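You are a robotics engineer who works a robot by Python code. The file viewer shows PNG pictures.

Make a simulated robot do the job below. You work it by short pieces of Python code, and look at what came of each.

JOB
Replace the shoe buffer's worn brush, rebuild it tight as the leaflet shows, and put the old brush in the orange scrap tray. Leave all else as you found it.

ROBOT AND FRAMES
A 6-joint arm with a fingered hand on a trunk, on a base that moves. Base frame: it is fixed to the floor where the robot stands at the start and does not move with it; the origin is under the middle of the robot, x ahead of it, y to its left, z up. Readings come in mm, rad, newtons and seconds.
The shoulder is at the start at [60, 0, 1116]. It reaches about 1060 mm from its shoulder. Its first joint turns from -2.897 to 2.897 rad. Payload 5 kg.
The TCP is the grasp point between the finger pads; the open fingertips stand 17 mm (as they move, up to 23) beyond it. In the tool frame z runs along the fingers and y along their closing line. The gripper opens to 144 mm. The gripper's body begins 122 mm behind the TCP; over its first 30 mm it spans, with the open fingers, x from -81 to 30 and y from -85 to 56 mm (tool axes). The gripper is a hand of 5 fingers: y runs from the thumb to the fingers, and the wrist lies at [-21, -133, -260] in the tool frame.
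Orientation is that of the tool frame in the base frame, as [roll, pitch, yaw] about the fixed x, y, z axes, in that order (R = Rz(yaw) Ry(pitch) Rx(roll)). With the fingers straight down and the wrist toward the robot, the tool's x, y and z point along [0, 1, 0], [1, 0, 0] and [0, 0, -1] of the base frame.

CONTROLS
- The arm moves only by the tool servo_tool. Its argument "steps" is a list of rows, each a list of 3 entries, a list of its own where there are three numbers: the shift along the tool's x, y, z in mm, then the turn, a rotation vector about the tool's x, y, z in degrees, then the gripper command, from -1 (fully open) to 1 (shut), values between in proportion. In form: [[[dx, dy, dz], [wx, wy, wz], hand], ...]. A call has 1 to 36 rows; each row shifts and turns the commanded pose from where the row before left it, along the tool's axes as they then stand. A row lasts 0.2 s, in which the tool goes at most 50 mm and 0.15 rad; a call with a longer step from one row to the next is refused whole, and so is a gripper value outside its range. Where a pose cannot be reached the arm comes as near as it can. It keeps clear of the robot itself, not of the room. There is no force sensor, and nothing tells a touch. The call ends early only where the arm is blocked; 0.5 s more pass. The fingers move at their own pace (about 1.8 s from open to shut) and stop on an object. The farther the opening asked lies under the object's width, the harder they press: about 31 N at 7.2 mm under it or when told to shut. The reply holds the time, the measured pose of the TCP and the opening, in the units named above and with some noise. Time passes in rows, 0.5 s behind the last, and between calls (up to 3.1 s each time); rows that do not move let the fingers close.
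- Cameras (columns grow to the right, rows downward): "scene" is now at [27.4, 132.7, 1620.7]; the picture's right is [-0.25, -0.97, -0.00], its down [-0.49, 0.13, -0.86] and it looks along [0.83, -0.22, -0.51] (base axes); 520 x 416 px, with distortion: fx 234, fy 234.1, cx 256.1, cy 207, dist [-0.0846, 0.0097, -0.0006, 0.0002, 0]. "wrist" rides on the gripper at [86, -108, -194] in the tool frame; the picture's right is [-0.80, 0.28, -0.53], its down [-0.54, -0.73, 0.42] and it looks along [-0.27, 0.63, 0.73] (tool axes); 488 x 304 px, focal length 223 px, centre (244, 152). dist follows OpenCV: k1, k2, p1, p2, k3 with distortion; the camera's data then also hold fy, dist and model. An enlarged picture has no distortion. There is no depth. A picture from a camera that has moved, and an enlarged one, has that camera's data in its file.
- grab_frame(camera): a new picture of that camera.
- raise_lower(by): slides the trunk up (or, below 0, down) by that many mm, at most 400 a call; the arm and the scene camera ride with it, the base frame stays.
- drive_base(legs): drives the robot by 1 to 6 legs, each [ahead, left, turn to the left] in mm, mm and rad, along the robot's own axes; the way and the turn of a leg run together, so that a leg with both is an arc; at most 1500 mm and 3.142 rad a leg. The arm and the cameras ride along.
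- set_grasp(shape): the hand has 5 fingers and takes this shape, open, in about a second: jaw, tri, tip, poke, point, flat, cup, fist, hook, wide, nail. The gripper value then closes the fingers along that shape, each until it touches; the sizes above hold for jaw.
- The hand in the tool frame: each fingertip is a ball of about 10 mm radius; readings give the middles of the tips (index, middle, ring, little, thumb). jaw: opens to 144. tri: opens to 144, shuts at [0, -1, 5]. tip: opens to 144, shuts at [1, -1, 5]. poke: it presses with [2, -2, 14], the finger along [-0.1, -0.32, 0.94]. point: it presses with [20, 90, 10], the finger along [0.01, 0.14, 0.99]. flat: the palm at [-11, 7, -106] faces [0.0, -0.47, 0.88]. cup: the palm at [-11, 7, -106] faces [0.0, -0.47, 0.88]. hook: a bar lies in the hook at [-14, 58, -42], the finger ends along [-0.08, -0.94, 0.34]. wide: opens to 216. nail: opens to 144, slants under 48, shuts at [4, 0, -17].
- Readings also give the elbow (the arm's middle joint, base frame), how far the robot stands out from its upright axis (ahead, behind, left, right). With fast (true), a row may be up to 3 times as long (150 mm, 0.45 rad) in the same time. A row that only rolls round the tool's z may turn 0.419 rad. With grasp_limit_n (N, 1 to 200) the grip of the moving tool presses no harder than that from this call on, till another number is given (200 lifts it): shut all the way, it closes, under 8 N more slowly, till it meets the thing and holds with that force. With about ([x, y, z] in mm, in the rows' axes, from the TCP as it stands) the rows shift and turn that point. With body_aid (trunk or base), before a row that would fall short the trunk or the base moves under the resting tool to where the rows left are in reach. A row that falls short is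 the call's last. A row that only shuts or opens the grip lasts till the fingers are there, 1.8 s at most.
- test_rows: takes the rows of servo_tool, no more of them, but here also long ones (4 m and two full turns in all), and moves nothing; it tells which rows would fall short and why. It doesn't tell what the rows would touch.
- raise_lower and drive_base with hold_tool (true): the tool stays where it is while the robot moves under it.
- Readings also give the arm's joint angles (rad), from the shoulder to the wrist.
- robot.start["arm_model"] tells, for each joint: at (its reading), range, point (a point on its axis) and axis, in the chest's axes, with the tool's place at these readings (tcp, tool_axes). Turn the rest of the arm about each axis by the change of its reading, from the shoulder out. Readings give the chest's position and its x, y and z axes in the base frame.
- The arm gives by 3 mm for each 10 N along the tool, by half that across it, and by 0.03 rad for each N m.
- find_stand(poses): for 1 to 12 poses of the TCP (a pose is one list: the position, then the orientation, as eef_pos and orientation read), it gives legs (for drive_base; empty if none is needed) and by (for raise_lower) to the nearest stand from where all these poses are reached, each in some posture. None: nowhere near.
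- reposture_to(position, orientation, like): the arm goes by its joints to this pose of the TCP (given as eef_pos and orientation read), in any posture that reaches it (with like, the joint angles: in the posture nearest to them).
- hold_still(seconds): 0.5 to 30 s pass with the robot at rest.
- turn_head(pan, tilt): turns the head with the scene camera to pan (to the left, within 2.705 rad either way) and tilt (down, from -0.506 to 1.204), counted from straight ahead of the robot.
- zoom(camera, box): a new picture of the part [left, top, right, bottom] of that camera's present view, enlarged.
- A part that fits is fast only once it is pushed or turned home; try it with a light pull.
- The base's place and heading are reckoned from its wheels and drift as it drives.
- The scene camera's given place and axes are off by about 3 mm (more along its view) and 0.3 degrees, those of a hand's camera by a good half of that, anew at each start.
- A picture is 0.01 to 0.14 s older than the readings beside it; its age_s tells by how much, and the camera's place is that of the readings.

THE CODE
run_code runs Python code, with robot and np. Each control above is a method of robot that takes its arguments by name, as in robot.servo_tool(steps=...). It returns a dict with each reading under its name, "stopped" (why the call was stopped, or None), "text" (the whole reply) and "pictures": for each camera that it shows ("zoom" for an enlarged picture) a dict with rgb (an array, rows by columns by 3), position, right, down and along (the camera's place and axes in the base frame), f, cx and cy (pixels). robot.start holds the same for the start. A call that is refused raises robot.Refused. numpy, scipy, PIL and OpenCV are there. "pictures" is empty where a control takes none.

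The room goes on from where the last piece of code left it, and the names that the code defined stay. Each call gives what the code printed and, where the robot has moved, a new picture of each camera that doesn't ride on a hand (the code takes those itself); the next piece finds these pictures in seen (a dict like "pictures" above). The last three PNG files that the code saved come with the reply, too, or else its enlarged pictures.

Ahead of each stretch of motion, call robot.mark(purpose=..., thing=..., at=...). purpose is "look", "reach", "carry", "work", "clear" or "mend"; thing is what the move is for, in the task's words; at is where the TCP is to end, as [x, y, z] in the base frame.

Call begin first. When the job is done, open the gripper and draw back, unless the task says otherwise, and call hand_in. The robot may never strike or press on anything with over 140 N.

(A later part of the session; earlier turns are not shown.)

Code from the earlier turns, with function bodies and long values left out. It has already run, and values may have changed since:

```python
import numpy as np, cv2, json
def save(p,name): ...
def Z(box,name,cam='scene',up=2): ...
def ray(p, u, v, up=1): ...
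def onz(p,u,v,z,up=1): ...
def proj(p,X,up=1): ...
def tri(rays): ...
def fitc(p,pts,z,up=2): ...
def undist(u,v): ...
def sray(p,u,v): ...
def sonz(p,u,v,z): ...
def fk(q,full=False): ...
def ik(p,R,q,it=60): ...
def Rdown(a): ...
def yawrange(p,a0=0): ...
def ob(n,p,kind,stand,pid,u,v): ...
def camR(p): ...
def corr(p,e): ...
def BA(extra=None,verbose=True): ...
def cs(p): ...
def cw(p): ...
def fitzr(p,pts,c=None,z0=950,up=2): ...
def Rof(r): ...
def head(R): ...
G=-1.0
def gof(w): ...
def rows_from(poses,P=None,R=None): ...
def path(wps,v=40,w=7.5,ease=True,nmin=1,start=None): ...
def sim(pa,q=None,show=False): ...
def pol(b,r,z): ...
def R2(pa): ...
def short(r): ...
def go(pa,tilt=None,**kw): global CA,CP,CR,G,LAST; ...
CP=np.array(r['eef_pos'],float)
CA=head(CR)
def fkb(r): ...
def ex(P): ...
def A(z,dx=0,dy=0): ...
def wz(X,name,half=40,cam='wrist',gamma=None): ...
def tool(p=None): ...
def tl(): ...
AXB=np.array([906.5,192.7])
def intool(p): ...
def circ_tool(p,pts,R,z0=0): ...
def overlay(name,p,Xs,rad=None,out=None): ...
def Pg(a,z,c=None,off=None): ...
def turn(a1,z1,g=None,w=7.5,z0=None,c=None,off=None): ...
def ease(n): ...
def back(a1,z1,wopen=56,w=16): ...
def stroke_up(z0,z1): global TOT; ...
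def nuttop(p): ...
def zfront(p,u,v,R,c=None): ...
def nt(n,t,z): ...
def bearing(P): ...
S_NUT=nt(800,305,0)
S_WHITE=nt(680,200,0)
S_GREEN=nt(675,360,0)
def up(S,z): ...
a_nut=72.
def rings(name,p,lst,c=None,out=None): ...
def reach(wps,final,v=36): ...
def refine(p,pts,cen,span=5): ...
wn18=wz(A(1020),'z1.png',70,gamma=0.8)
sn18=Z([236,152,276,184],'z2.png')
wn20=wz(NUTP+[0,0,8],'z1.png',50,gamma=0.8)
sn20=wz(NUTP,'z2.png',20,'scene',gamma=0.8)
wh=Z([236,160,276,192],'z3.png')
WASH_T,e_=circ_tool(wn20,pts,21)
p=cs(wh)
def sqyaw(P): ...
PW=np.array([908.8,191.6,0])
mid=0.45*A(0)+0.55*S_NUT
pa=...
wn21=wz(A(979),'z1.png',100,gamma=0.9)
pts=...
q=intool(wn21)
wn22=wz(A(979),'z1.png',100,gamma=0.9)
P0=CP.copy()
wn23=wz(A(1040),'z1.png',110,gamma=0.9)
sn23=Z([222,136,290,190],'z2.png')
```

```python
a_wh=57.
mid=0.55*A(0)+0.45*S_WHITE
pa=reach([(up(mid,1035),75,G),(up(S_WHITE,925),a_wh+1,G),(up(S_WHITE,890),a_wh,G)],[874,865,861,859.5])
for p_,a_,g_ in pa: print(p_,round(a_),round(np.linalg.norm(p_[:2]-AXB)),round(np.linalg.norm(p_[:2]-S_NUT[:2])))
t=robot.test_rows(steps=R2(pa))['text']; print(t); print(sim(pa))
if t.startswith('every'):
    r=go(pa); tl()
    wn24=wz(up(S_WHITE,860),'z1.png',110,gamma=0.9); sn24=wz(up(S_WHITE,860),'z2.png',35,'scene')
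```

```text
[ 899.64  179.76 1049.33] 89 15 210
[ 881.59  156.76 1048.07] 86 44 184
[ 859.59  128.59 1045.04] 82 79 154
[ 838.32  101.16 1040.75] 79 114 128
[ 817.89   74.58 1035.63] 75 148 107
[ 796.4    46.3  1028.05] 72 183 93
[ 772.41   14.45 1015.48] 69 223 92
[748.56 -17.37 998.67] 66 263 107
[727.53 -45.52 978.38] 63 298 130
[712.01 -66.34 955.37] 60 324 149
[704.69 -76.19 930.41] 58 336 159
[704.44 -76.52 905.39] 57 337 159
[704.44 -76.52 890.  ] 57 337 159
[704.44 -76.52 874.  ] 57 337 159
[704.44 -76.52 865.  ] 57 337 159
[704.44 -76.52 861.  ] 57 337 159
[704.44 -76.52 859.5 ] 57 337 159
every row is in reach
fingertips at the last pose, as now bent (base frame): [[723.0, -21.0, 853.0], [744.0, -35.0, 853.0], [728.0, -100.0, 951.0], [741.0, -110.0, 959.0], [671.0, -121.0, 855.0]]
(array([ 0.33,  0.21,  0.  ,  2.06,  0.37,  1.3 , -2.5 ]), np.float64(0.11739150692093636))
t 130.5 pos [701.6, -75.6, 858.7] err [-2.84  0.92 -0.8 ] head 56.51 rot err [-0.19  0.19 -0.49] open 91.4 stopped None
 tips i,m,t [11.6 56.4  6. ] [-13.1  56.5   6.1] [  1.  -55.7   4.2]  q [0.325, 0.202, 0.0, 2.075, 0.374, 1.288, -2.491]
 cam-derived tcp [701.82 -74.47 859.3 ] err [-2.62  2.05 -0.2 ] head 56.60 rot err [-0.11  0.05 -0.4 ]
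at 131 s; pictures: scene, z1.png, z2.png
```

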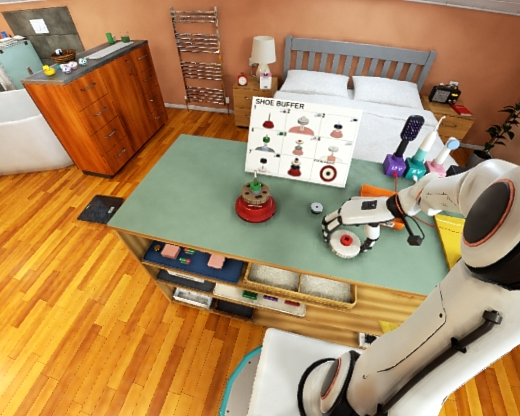

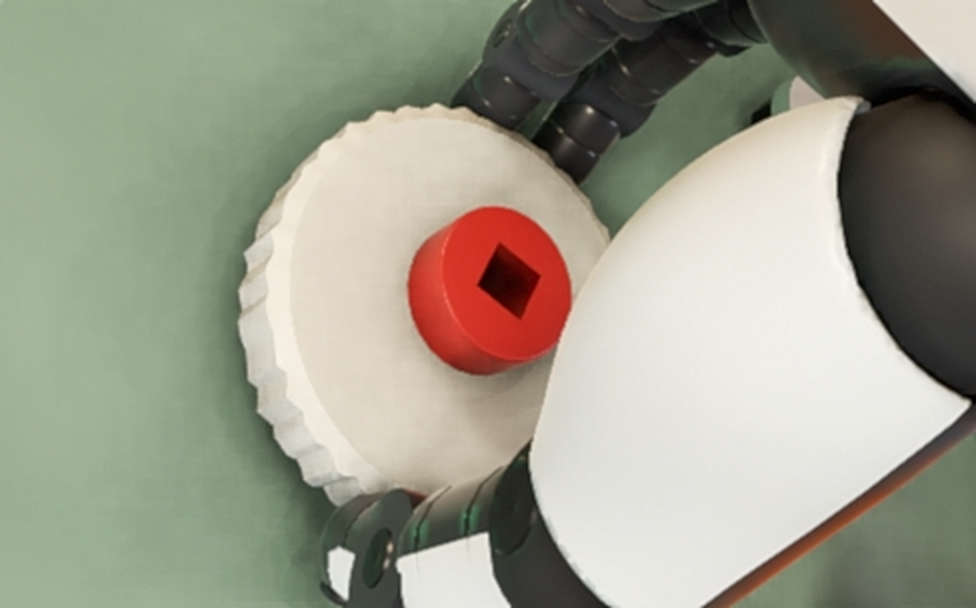

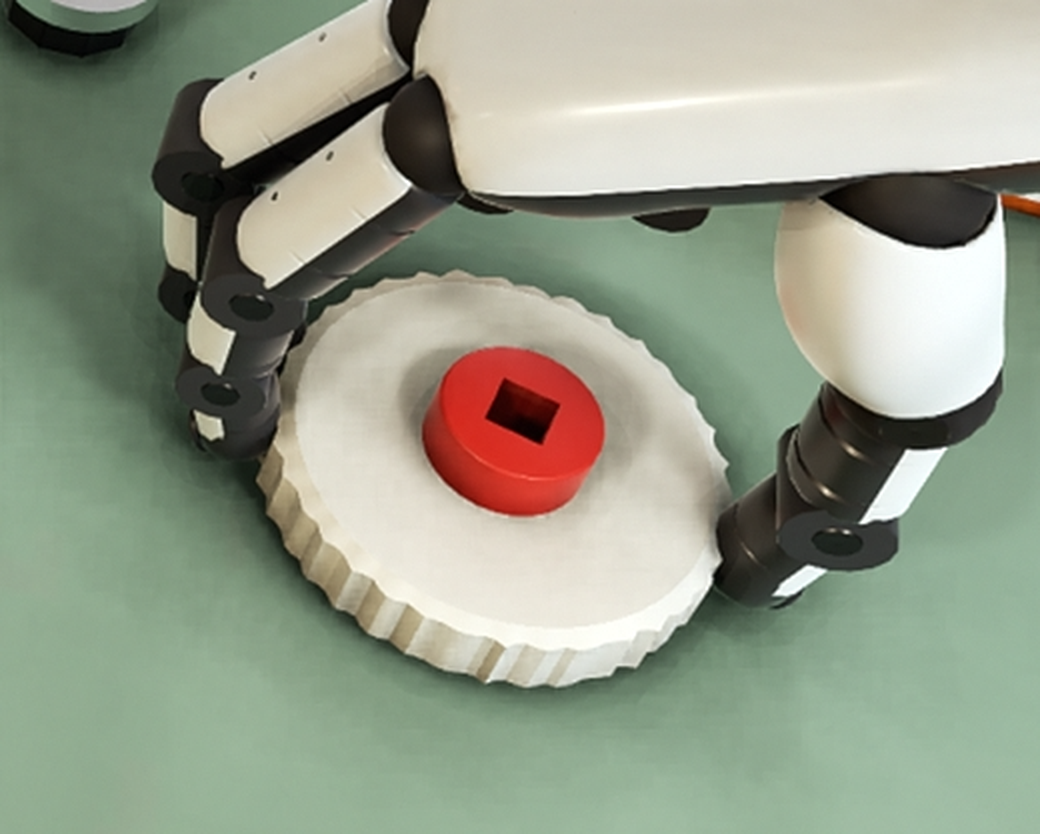

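```python
robot.mark(purpose='clear',thing="white wheel",at=[704,-77,920])
r=go([(up(CP,858.5),CA,G),(up(CP,858.5),CA,gof(100)),(up(CP,858.5),CA,gof(122))]); tl()
WHITE_CP=(CP.copy(),CA)
wn25=wz(up(S_WHITE,860),'z1.png',110,gamma=0.9); sn25=wz(up(S_WHITE,860),'z2.png',35,'scene')
sp25=Z([236,166,276,198],'z3.png')
```

```text
t 132.6 pos [702.3, -74.4, 857.9] err [-2.14  2.12 -0.6 ] head 56.62 rot err [-0.16  0.03 -0.38] open 122.3 stopped None
 tips i,m,t [12.6 69.8  5.8] [-13.3  71.4   6. ] [ -0.3 -72.    4.2]  q [0.326, 0.204, 0.0, 2.075, 0.375, 1.288, -2.494]
 cam-derived tcp [701.26 -73.33 859.38] err [-3.18  3.19  0.88] head 56.61 rot err [-0.13  0.01 -0.39]
at 133 s; pictures: scene, z1.png, z2.png, z3.png
```

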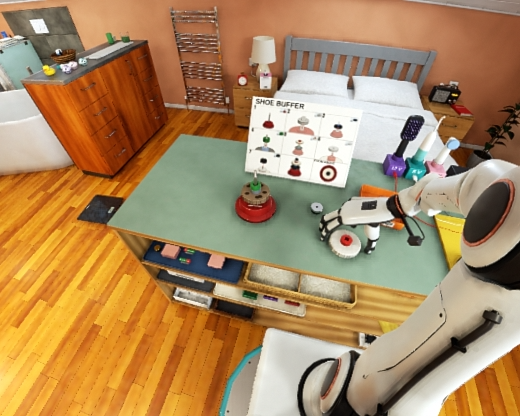

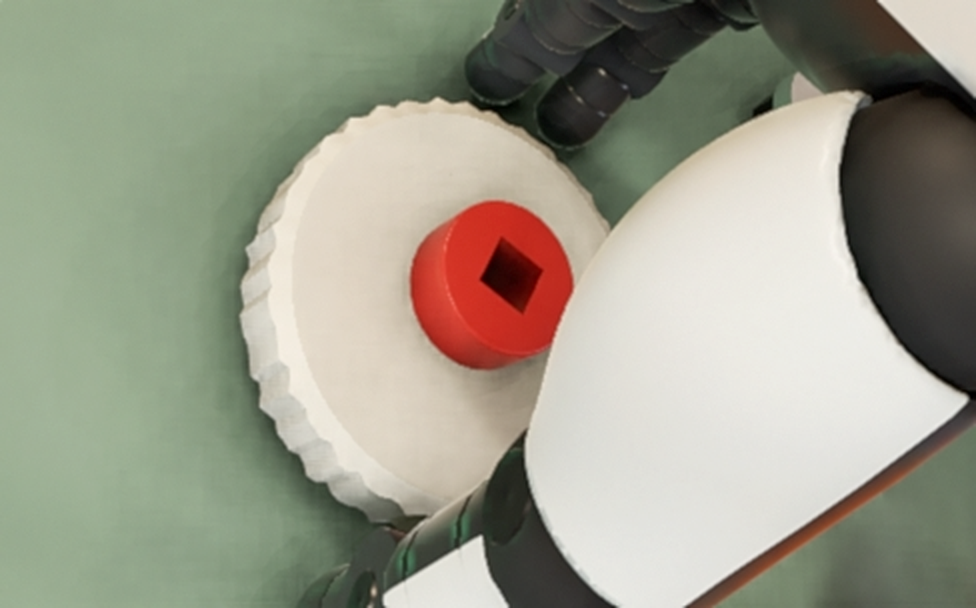

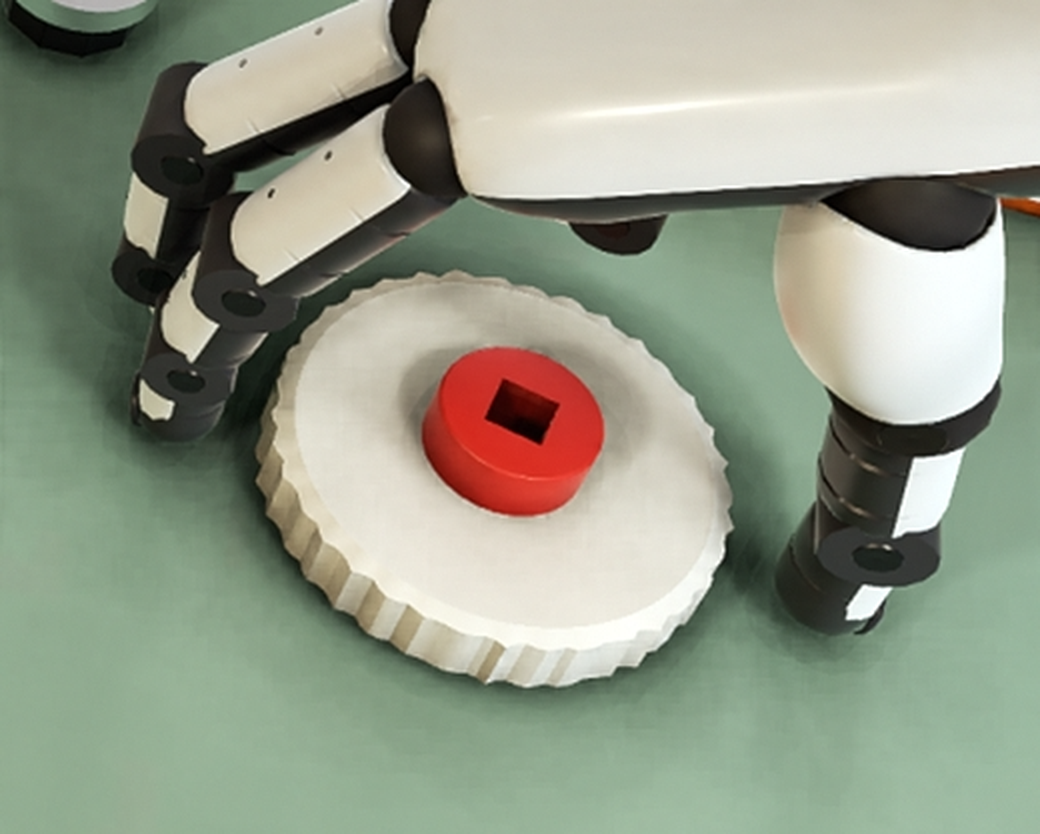

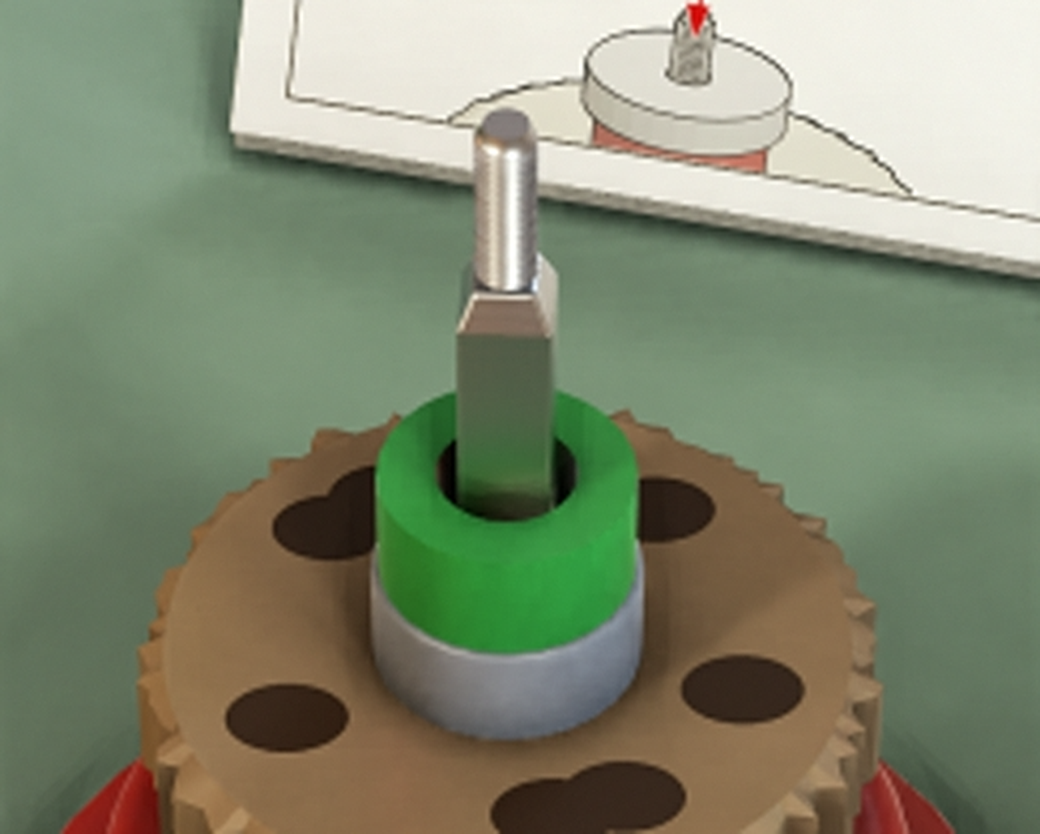

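```python
p=cs(sp25)
# axis as this picture sees it: the stud's tip at its known height
c25=onz(p,506,124,1015.5,2)[:2]; print(c25)
print('green top',fitzr(p,[(376,478),(390,520),(440,555),(507,567),(575,555),(625,520),(639,478),(625,432),(560,392),(450,392),(390,432)],c25,960))
print('green bot',fitzr(p,[(379,570),(395,610),(440,641),(507,653),(575,641),(620,608),(636,570)],c25,945))
print('hub bot',fitzr(p,[(373,655),(395,698),(440,727),(507,740),(575,727),(620,697),(641,655)],c25,930))
print('front edges',zfront(p,507,567,17,c25),zfront(p,507,653,17,c25),zfront(p,507,740,18,c25))
for z in (985,986,987):
    Pq=[onz(p,u,v,z,2) for u,v in [(457,333),(546,336),(558,274)]]; print(z,Pq[0]-Pq[1],Pq[2]-Pq[1],(Pq[0]+Pq[2])/2)
pts=refine(wn25,[(293,280),(302,210),(335,150),(380,118),(430,110),(480,117),(303,360),(335,425),(385,478),(430,497)],np.array([470,300]),3)
WHITE_T,e_=circ_tool(wn25,pts,46.3); print(WHITE_T,e_)
print(sqyaw([onz(intool(wn25),u,v,WHITE_T[2]-14,2) for u,v in [(502,236),(543,270),(522,313),(480,278)]]))
print(sqyaw([onz(cs(sn25),u,v,873,2) for u,v in [(504,378),(560,402),(542,444),(485,418)]]))
```

```text
[907.23 192.97]
green top (array([956.91,  17.34]), np.float64(0.3936876147126007))
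green bot (array([941.02,  17.05]), np.float64(0.19783186950196452))
hub bot (array([926.07,  18.05]), np.float64(0.09464112482282516))
front edges 956.6147410536414 941.129186437721 926.0037897821102
985 [ 2.17 11.02  0.  ] [11.42 -3.25  0.  ] [908.71 192.55 985.  ]
986 [ 2.17 11.    0.  ] [11.4  -3.24  0.  ] [907.59 192.71 986.  ]
987 [ 2.16 10.98  0.  ] [11.38 -3.24  0.  ] [906.47 192.87 987.  ]
[ 0.8  -1.98 -4.71] 1.093828148738325
(np.float64(8.755887264789399), array([12.47, 12.39, 12.33, 12.24]), array([ 1.23, -1.33]))
(np.float64(-40.29337273153464), array([12.68, 13.13, 12.91, 12.8 ]), array([701.06, -74.  ]))
at 133 s; pictures: none, as the robot has not moved
```

```python
def dirs(p,pts,z): return np.array([onz(intool(p),u,v,z,2)[:2] for u,v in pts])
print('grasp',dirs(wn22,[(523,254),(498,297),(544,337)],-14))
print('lifted',dirs(wn23,[(541,242),(519,284),(562,320),(582,278)],-14))
print('table',dirs(wn24,[(499,242),(477,284),(520,320),(541,277)],-14))
print('released',dirs(wn25,[(502,236),(480,278),(522,313),(543,270)],-14))
print(tri([ray(cs(sn25),523,411,2),ray(cw(wn25),512,274,2)]))
print(tri([ray(cs(sn24),523,411,2),ray(cw(wn24),509,281,2)]))
print(tri([ray(cs(sn23),505,350,2),ray(cw(wn23),551,281,2)]))
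print(tri([ray(cs(sn20),520,414,2),ray(cw(wn20),487,298,2)]))
print(tri([ray(cs(sn18),524,341,2),ray(cw(wn18),557,305,2)]))
```

```text
grasp [[ 4.08  8.18]
 [ 6.31 -3.69]
 [-6.24 -6.03]]
lifted [[ 4.42  8.26]
 [ 6.24 -4.14]
 [-6.55 -6.25]
 [-8.37  5.9 ]]
table [[ 4.9   7.97]
 [ 6.7  -4.4 ]
 [-6.07 -6.51]
 [-8.05  5.99]]
released [[ 4.31  8.77]
 [ 6.14 -3.66]
 [-6.36 -5.69]
 [-8.36  6.88]]
(array([700.46, -73.06, 875.4 ]), [0.8514487067607, 0.851448706760346])
(array([701.69, -74.25, 873.23]), [0.7740662263781104, 0.7740662263780559])
(array([ 910.91,  194.85, 1060.92]), [0.06717370416547176, 0.06717370416511688])
(array([856.86, -25.38, 863.96]), [0.9801623931253071, 0.980162393125425])
(array([ 911.23,  191.09, 1034.87]), [0.020000931323728655, 0.020000931323513126])
at 133 s; pictures: none, as the robot has not moved
```

```python
robot.mark(purpose='reach',thing="green spacer",at=[908.5,191,957.5])
PG=np.array([908.8,191.0,0])
mid=0.55*A(0)+0.45*S_WHITE
pa=reach([(up(CP,905),a_wh,gof(120)),(up(mid,1025),75,gof(80)),(up(PG,1043)+[-15,-24,0],88,gof(62)),(up(PG,1026),90.5,gof(58))],[1002,978,964,957.5])
for p_,a_,g_ in pa: print(p_,round(a_),round(np.linalg.norm(p_[:2]-AXB)),round(np.linalg.norm(p_[:2]-S_WHITE[:2])),round(72*(1-g_)))
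r=go(pa); tl()
wn26=wz(A(957),'z1.png',60,gamma=0.9); sn26=Z([236,166,276,198],'z2.png')
```

```text
[704.44 -76.52 873.45] 57 337 0 122
[704.44 -76.52 900.7 ] 57 337 0 120
[707.8  -71.94 926.34] 58 331 6 117
[719.26 -56.36 950.29] 59 312 25 112
[736.74 -32.7  972.19] 62 282 54 105
[758.06  -4.05 991.46] 66 246 90 98
[ 781.01   26.5  1007.51] 69 208 128 90
[ 803.39   55.87 1019.75] 73 171 165 84
[ 823.72   81.66 1027.98] 76 138 198 78
[ 845.92  107.79 1034.9 ] 80 104 232 73
[ 868.78  134.58 1040.24] 84 69 268 68
[ 889.51  160.94 1042.89] 87 36 301 63
[ 902.93  181.12 1035.42] 90 12 325 60
[ 908.8  191.  1026. ] 90 3 337 58
[ 908.8  191.  1002. ] 90 3 337 58
[908.8 191.  978. ] 90 3 337 58
[908.8 191.  964. ] 90 3 337 58
[908.8 191.  957.5] 90 3 337 58
t 137.2 pos [908.2, 189.8, 957.7] err [-0.6 -1.2  0.2] head 90.32 rot err [ 0.03 -0.06 -0.18] open 57.2 stopped None
 tips i,m,t [11.  38.2  5.9] [-12.3  38.8   5.6] [  0.2 -39.5   4. ]  q [-0.33, 0.543, 0.0, 1.325, 0.164, 1.646, -2.302]
 cam-derived tcp [907.91 190.96 957.39] err [-0.89 -0.04 -0.11] head 90.19 rot err [ 0.02  0.1  -0.31]
at 137 s; pictures: scene, z1.png, z2.png
```

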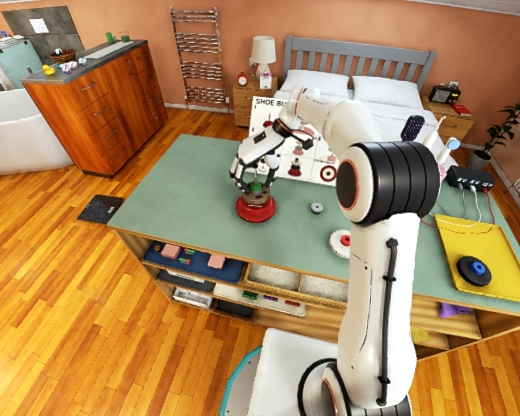

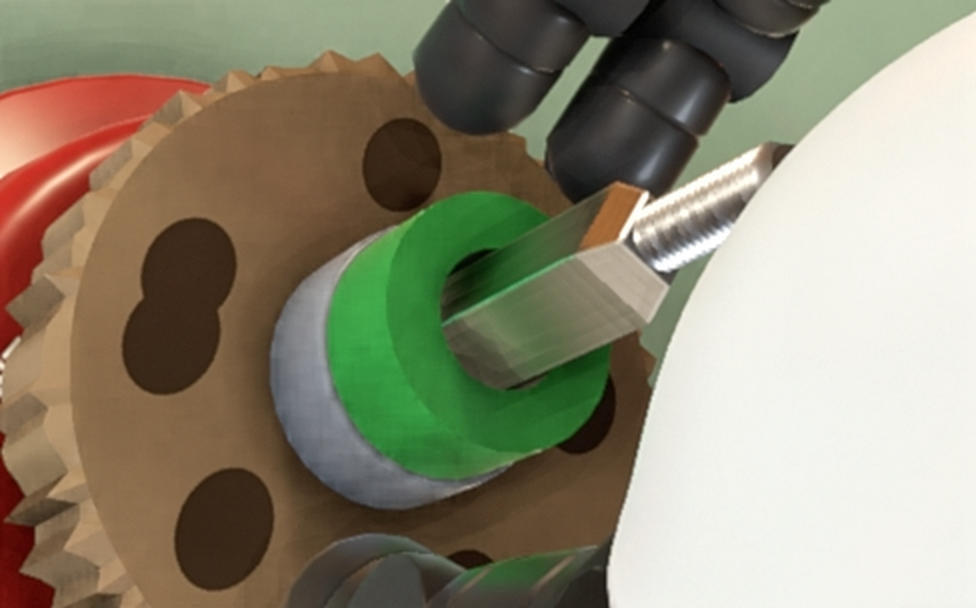

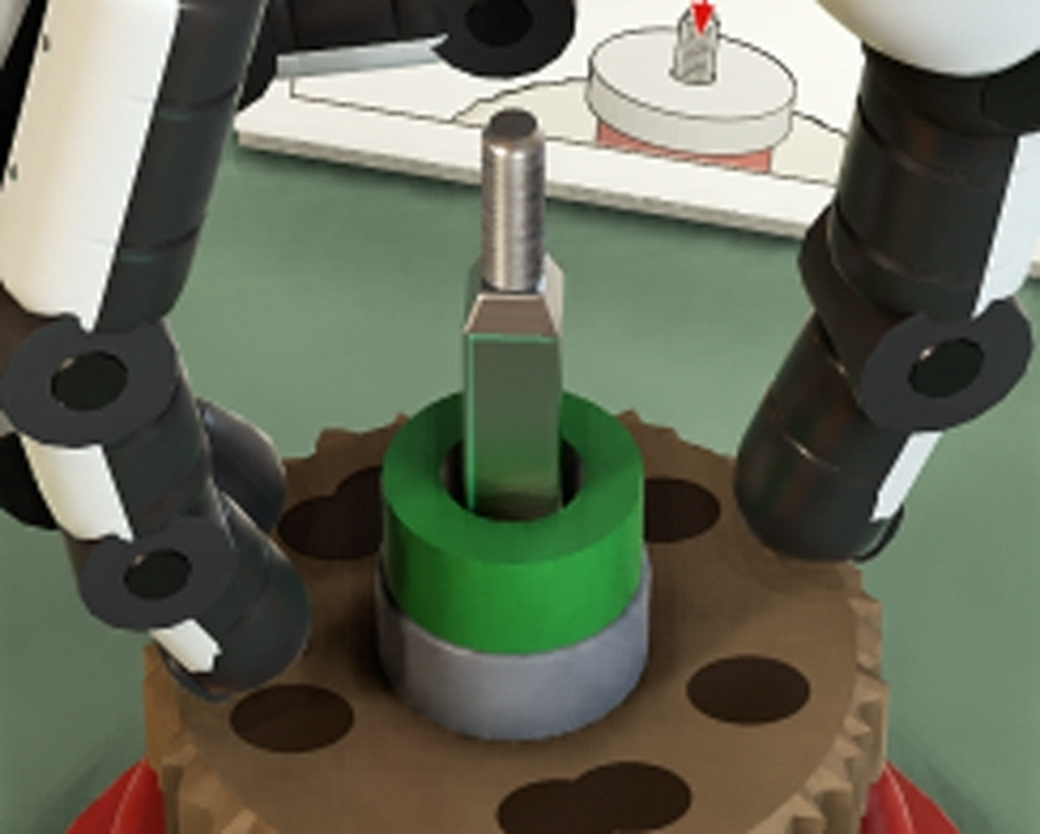

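```python
q=intool(wn26)
pts=refine(wn26,[(386,300),(393,250),(420,210),(475,191),(520,200),(400,365),(440,420),(520,452),(575,430),(603,390)],np.array([498,320]),3)
print('green',circ_tool(wn26,pts,17.1))
Pt,Rt=tool(wn26)
for pts,z in [([(613,182),(577,253),(642,330)],-29),([(648,192),(618,242),(668,289)],-34)]:
    Pq=[Rt@onz(q,u,v,z,2) for u,v in pts]; d1=Pq[0]-Pq[1]; d2=Pq[2]-Pq[1]
    print(d1,d2,np.degrees(np.arctan2(d1[1],d1[0]))-90,np.degrees(np.arctan2(d2[1],d2[0])),Rt.T@(Pq[0]+Pq[2])/2)
P=CP+[0,0.6,0]
r=go([(P,CA,gof(44)),(P,CA,gof(18))],grasp_limit_n=15); tl()
sn27=Z([236,166,276,198],'z1.png')
robot.mark(purpose='carry',thing="green spacer",at=[761,73,856])
GREEN_GRASP=(CP.copy(),CA)
P0=CP.copy()
r=go([(P0+[0,-0.5*min(1,dz/15),dz],CA,G) for dz in (2,7,16,28,42,56,70,82,88)]); tl()
wn28=wz(A(1035),'z2.png',80,gamma=0.9); sn28=Z([236,148,276,180],'z3.png')
```

```text
green (array([-0.75,  0.39, -0.59]), np.float64(0.3209500001070573))
[ 1.67 11.16  0.  ] [10.94 -4.13 -0.02] -8.509385917101397 -20.69839540293241 [ -0.57  -0.07 -29.  ]
[ 1.85  8.16 -0.  ] [ 7.89 -1.74 -0.01] -12.77849420521558 -12.409540206034999 [ -1.21   0.6  -34.  ]
t 139.3 pos [908.7, 190.0, 957.3] err [-0.1 -1.6 -0.2] head 90.26 rot err [ 0.03  0.06 -0.24] open 28.1 stopped None
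 tips i,m,t [11.5 22.9  5.7] [-12.6  21.3   4.3] [  0.  -22.8   3.9]  q [-0.33, 0.545, 0.0, 1.323, 0.164, 1.646, -2.3]
 cam-derived tcp [908.32 191.08 957.01] err [-0.48 -0.52 -0.49] head 90.17 rot err [ 0.    0.13 -0.33]
t 141.5 pos [909.0, 191.0, 1044.9] err [ 0.2 -0.1 -0.6] head 90.32 rot err [ 0.03  0.06 -0.18] open 28.4 stopped None
 tips i,m,t [11.4 24.   4.7] [-12.7  21.7   4.1] [  0.4 -22.    2.8]  q [-0.33, 0.517, 0.0, 1.152, 0.054, 1.861, -2.274]
 cam-derived tcp [ 909.52  192.23 1046.43] err [0.72 1.13 0.93] head 90.31 rot err [-0.04 -0.01 -0.19]
at 142 s; pictures: scene, z1.png, z2.png, z3.png
```

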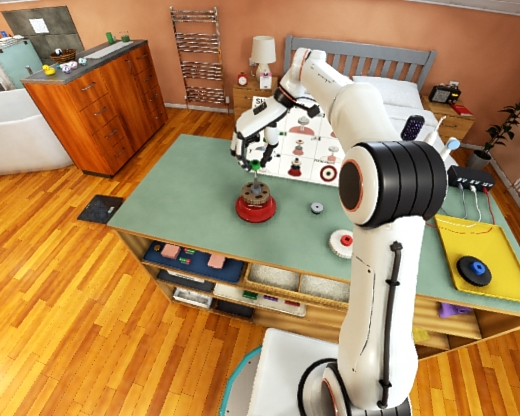

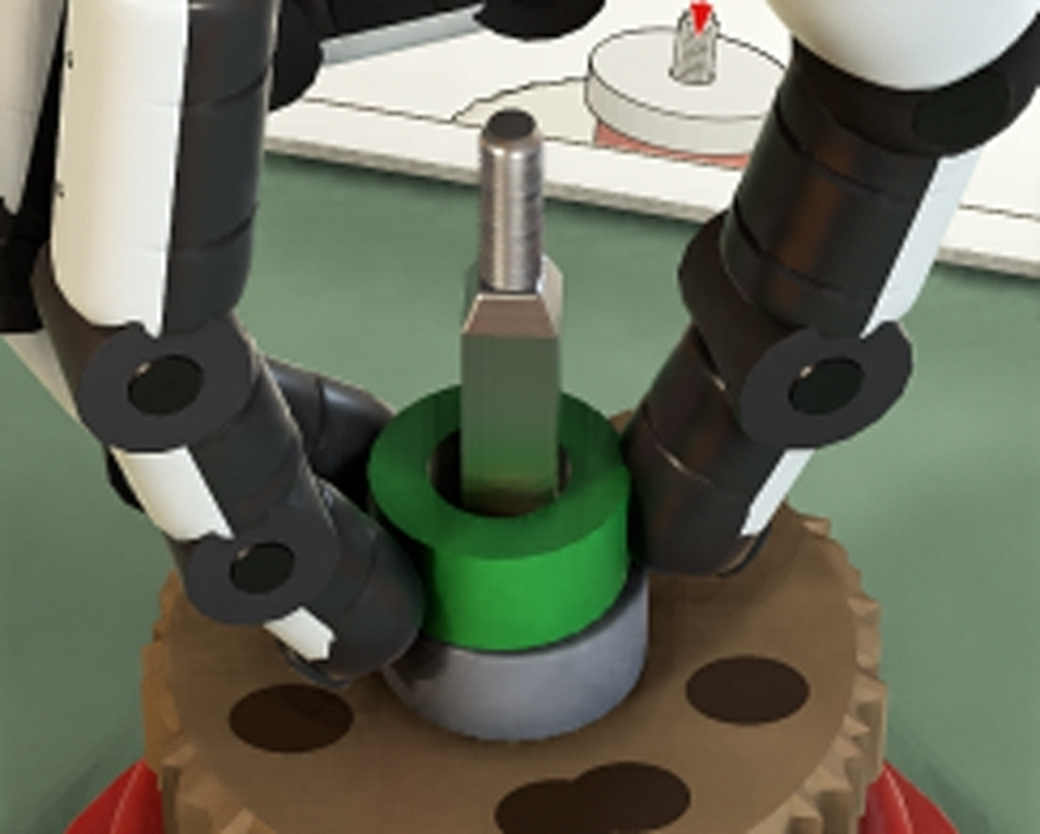

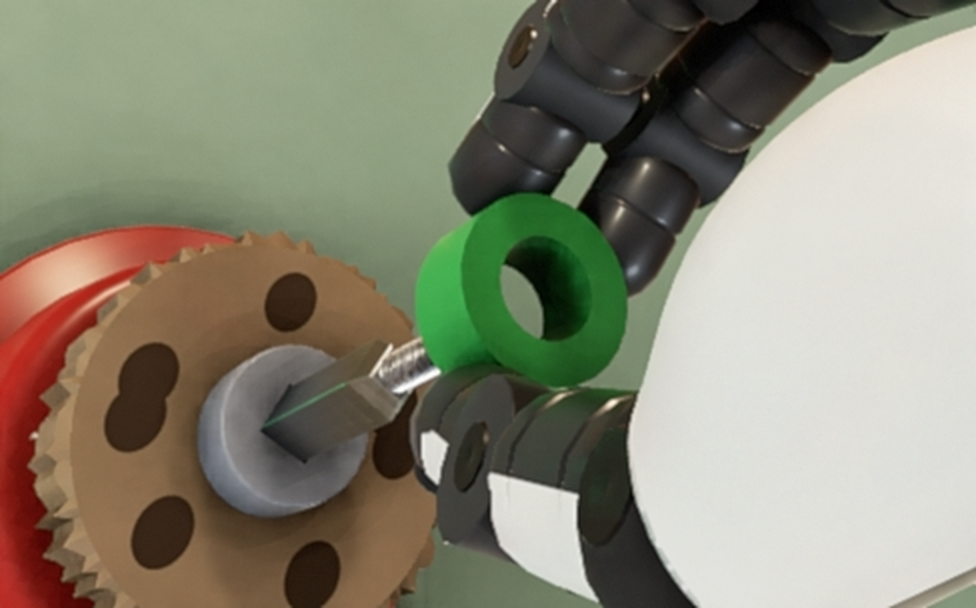

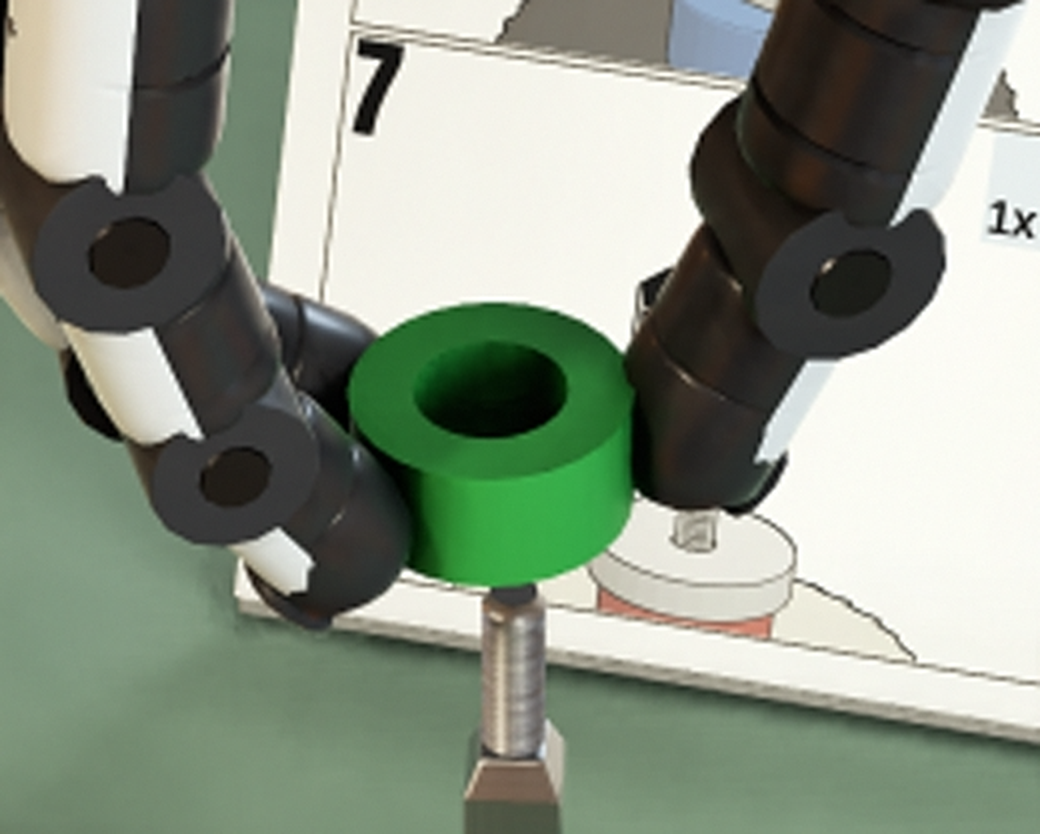

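```python
a_gr=78.
mid=0.45*A(0)+0.55*S_GREEN
pa=reach([(up(mid,1025),83,G),(up(S_GREEN,935),a_gr,G),(up(S_GREEN,888),a_gr,G)],[871,861,857,855.2])
for p_,a_,g_ in pa: print(p_,round(a_),round(np.linalg.norm(p_[:2]-AXB)))
t=robot.test_rows(steps=R2(pa))['text']; print(t)
if t.startswith('every'):
    r=go(pa); tl()
    wn29=wz(up(S_GREEN,855),'z1.png',50,gamma=0.9)
    robot.mark(purpose='clear',thing="green spacer",at=[761,73,900])
    r=go([(CP,CA,gof(36)),(CP,CA,gof(54))]); tl()
    GREEN_CP=(CP.copy(),CA)
    wn30=wz(up(S_GREEN,855),'z2.png',50,gamma=0.9); sn30=wz(up(S_GREEN,855),'z3.png',20,'scene')
```

```text
[ 895.72  181.03 1044.94] 89 16
[ 870.84  161.77 1040.91] 87 47
[ 842.64  139.68 1031.98] 84 83
[ 817.73  119.71 1019.95] 82 115
[791.41  98.11 997.15] 80 149
[769.67  80.09 966.22] 79 177
[761.26  73.08 933.16] 78 188
[761.26  73.08 903.93] 78 188
[761.26  73.08 888.  ] 78 188
[761.26  73.08 871.  ] 78 188
[761.26  73.08 861.  ] 78 188
[761.26  73.08 857.  ] 78 188
[761.26  73.08 855.2 ] 78 188
every row is in reach
fingertips at the last pose, as now bent (base frame): [[754.0, 100.0, 849.0], [778.0, 93.0, 850.0], [794.0, 61.0, 947.0], [809.0, 55.0, 954.0], [756.0, 53.0, 851.0]]
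t 144.4 pos [760.5, 73.9, 857.3] err [-0.76  0.82  2.1 ] head 77.59 rot err [ 0.07  0.16 -0.41] open 26.8 stopped None
 tips i,m,t [11.4 22.8  5. ] [-12.5  21.8   4.9] [ -0.7 -22.8   3.1]  q [-0.051, 0.262, 0.0, 2.002, 0.37, 1.299, -2.478]
 cam-derived tcp [760.82  75.22 858.07] err [-0.45  2.14  2.87] head 77.64 rot err [ 0.08 -0.03 -0.36]
t 146.3 pos [760.6, 74.2, 856.8] err [-0.66  1.12  1.6 ] head 77.59 rot err [ 0.07  0.16 -0.41] open 56.0 stopped None
 tips i,m,t [12.3 39.3  5.3] [-12.8  34.8   4.1] [  1.6 -30.9   3.2]  q [-0.051, 0.262, 0.0, 2.004, 0.37, 1.299, -2.48]
 cam-derived tcp [760.87  75.5  857.58] err [-0.39  2.42  2.38] head 77.64 rot err [ 0.1  -0.01 -0.36]
at 146 s; pictures: scene, z1.png, z2.png, z3.png
```

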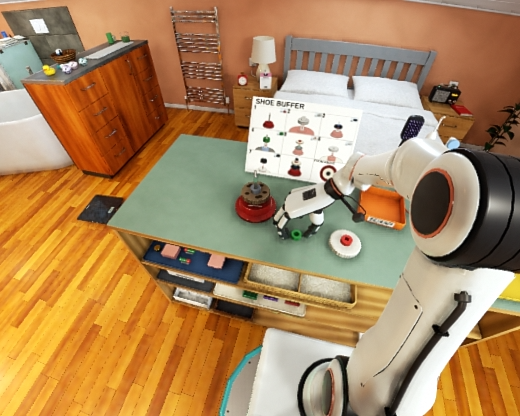

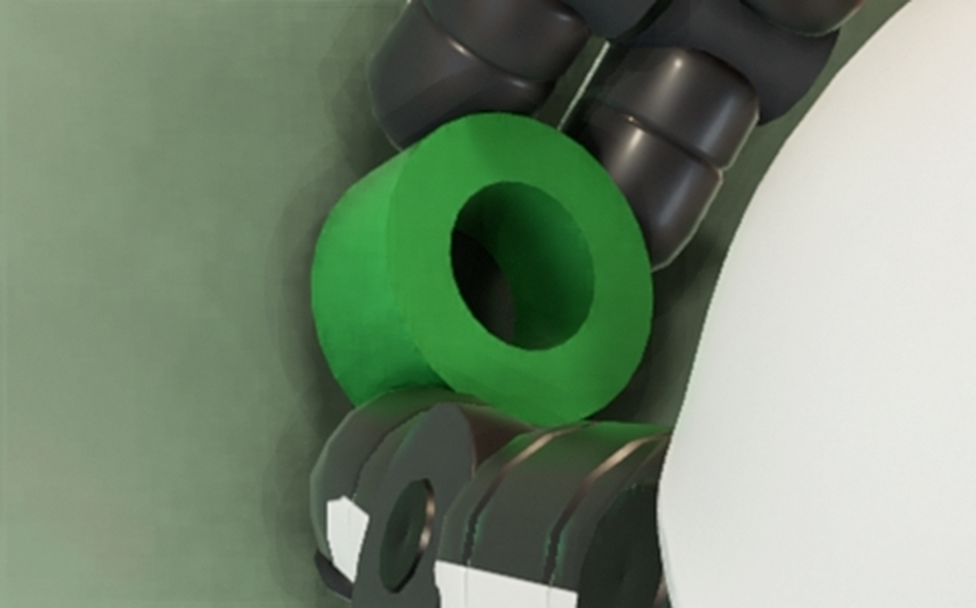

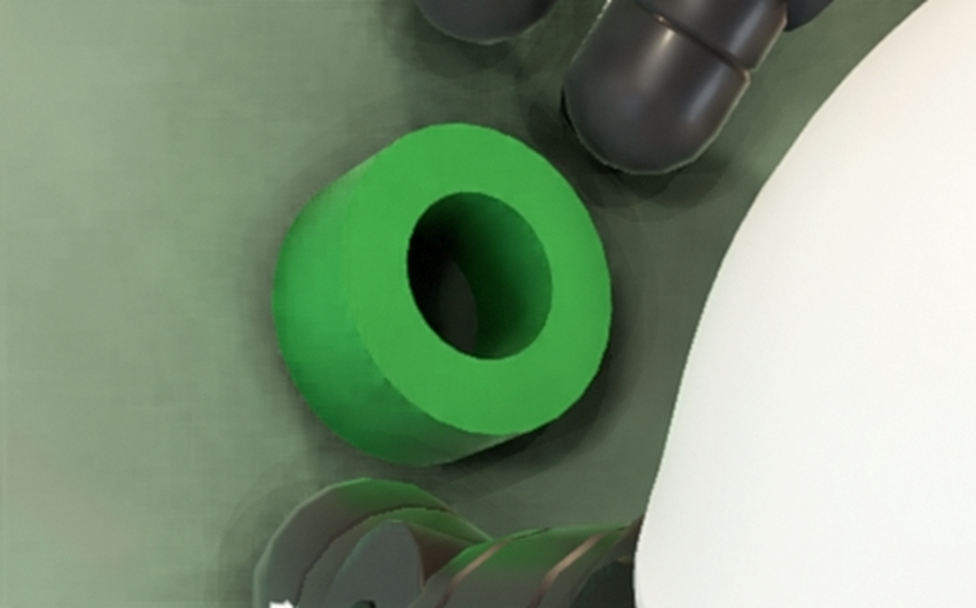

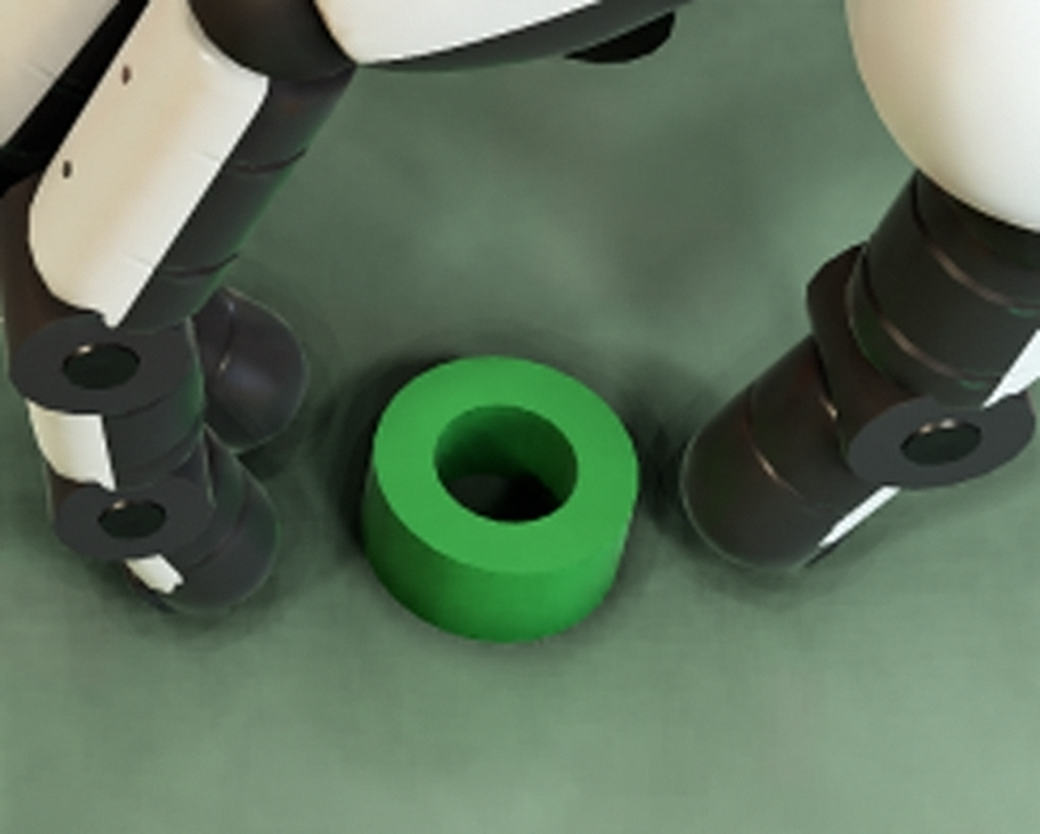

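```python
pts=refine(wn30,[(355,190),(390,145),(455,124),(520,143),(575,195),(605,260),(608,340),(580,400),(500,434),(440,415),(390,372)],np.array([478,278]),4)
print(circ_tool(wn30,pts[1:],17.1))
robot.mark(purpose='reach',thing="worn brush",at=[908.5,191.5,927])
PB=np.array([908.8,191.6,0])
mid=0.45*A(0)+0.55*S_GREEN
pa=reach([(up(CP,862),a_gr,gof(54)),(up(CP,925),a_gr,gof(70)),(up(mid,1020),83,gof(110)),(up(PB,1040)+[-20,-16,0],89,gof(126)),(up(PB,1020),90.5,gof(128))],[990,962,943,932,927])
for p_,a_,g_ in pa: print(p_,round(a_),round(np.linalg.norm(p_[:2]-AXB)),round(72*(1-g_)))
r=go(pa); tl()
wn31=wz(A(927),'z1.png',100,gamma=0.9); sn31=Z([218,164,294,226],'z2.png')
```

```text
(array([0.11, 1.49, 3.73]), np.float64(0.140702484775435))
[761.26  73.08 870.13] 78 188 54
[761.26  73.08 900.82] 78 188 62
[762.21  73.87 935.26] 78 187 73
[775.48  84.92 968.11] 79 170 86
[798.53 103.99 997.46] 81 140 98
[ 823.76  124.6  1018.29] 83 107 109
[ 850.5   145.72 1031.2 ] 85 73 118
[ 880.28  168.89 1039.37] 88 35 125
[ 900.07  184.59 1032.45] 90 10 127
[ 908.8  191.6 1020. ] 90 3 128
[908.8 191.6 990. ] 90 3 128
[908.8 191.6 962. ] 90 3 128
[908.8 191.6 943. ] 90 3 128
[908.8 191.6 932. ] 90 3 128
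[908.8 191.6 927. ] 90 3 128
t 150.0 pos [908.3, 192.6, 925.6] err [-0.5  1.  -1.4] head 89.91 rot err [-0.09 -0.   -0.59] open 129.9 stopped None
 tips i,m,t [13.2 74.1  5.2] [-12.5  74.4   6.6] [ -0.4 -76.    5.1]  q [-0.332, 0.564, 0.0, 1.37, 0.204, 1.571, -2.306]
 cam-derived tcp [909.59 192.7  925.93] err [ 0.79  1.1  -1.07] head 89.89 rot err [-0.01  0.03 -0.61]
at 150 s; pictures: scene, z1.png, z2.png
```

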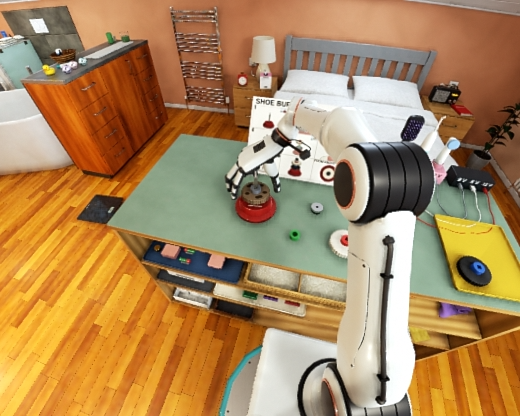

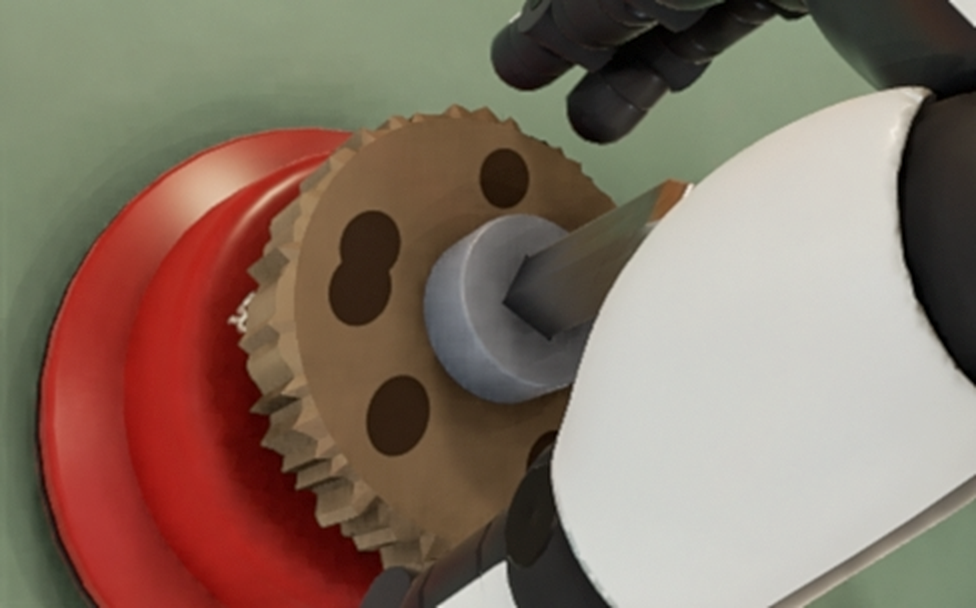

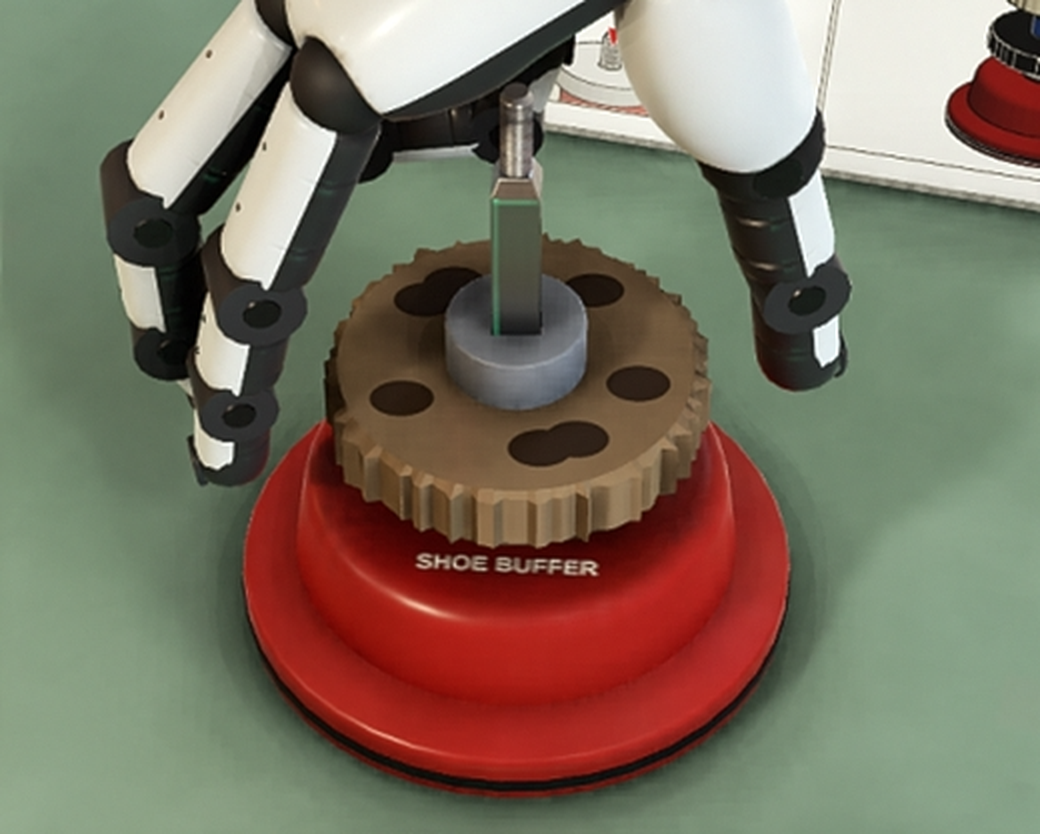

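```python
P=CP+[0,-0.6,0.3]
r=go([(P,CA,gof(112)),(P,CA,gof(85))],grasp_limit_n=20); tl()
wn32=wz(A(927),'z1.png',100,gamma=0.9); sn32=Z([218,164,294,226],'z1.png')
BRUSH_GRASP=(CP.copy(),CA)
robot.mark(purpose='carry',thing="worn brush",at=[828,-271,864])
P0=CP.copy()
r=go([(P0+[0,-0.6*min(1,dz/15),dz],CA,G) for dz in (2,7,16,28,42,56,70,85,100,115,125)]); tl()
wn33=wz(A(1040),'z2.png',110,gamma=0.9); sn33=Z([206,136,306,222],'z3.png')
```

```text
t 152.3 pos [907.8, 191.4, 926.0] err [-1.   0.4 -1.3] head 89.91 rot err [-0.09 -0.   -0.59] open 90.8 stopped None
 tips i,m,t [13.1 55.7  6. ] [-12.5  55.2   5.5] [  0.  -56.7   3.9]  q [-0.33, 0.564, 0.0, 1.368, 0.202, 1.573, -2.309]
 cam-derived tcp [908.99 191.92 927.04] err [ 0.19  0.92 -0.26] head 89.89 rot err [-0.06  0.1  -0.61]
t 155.0 pos [909.7, 190.0, 1051.8] err [ 0.9 -0.4 -0.5] head 89.91 rot err [-0.09 -0.   -0.59] open 90.3 stopped None
 tips i,m,t [13.1 55.7  6. ] [-12.2  55.3   4.3] [  0.  -56.7   3.9]  q [-0.328, 0.515, 0.0, 1.138, 0.047, 1.873, -2.269]
 cam-derived tcp [ 910.24  189.16 1051.65] err [ 1.44 -1.24 -0.65] head 89.89 rot err [-0.14 -0.01 -0.61]
at 155 s; pictures: scene, z1.png, z2.png, z3.png
```

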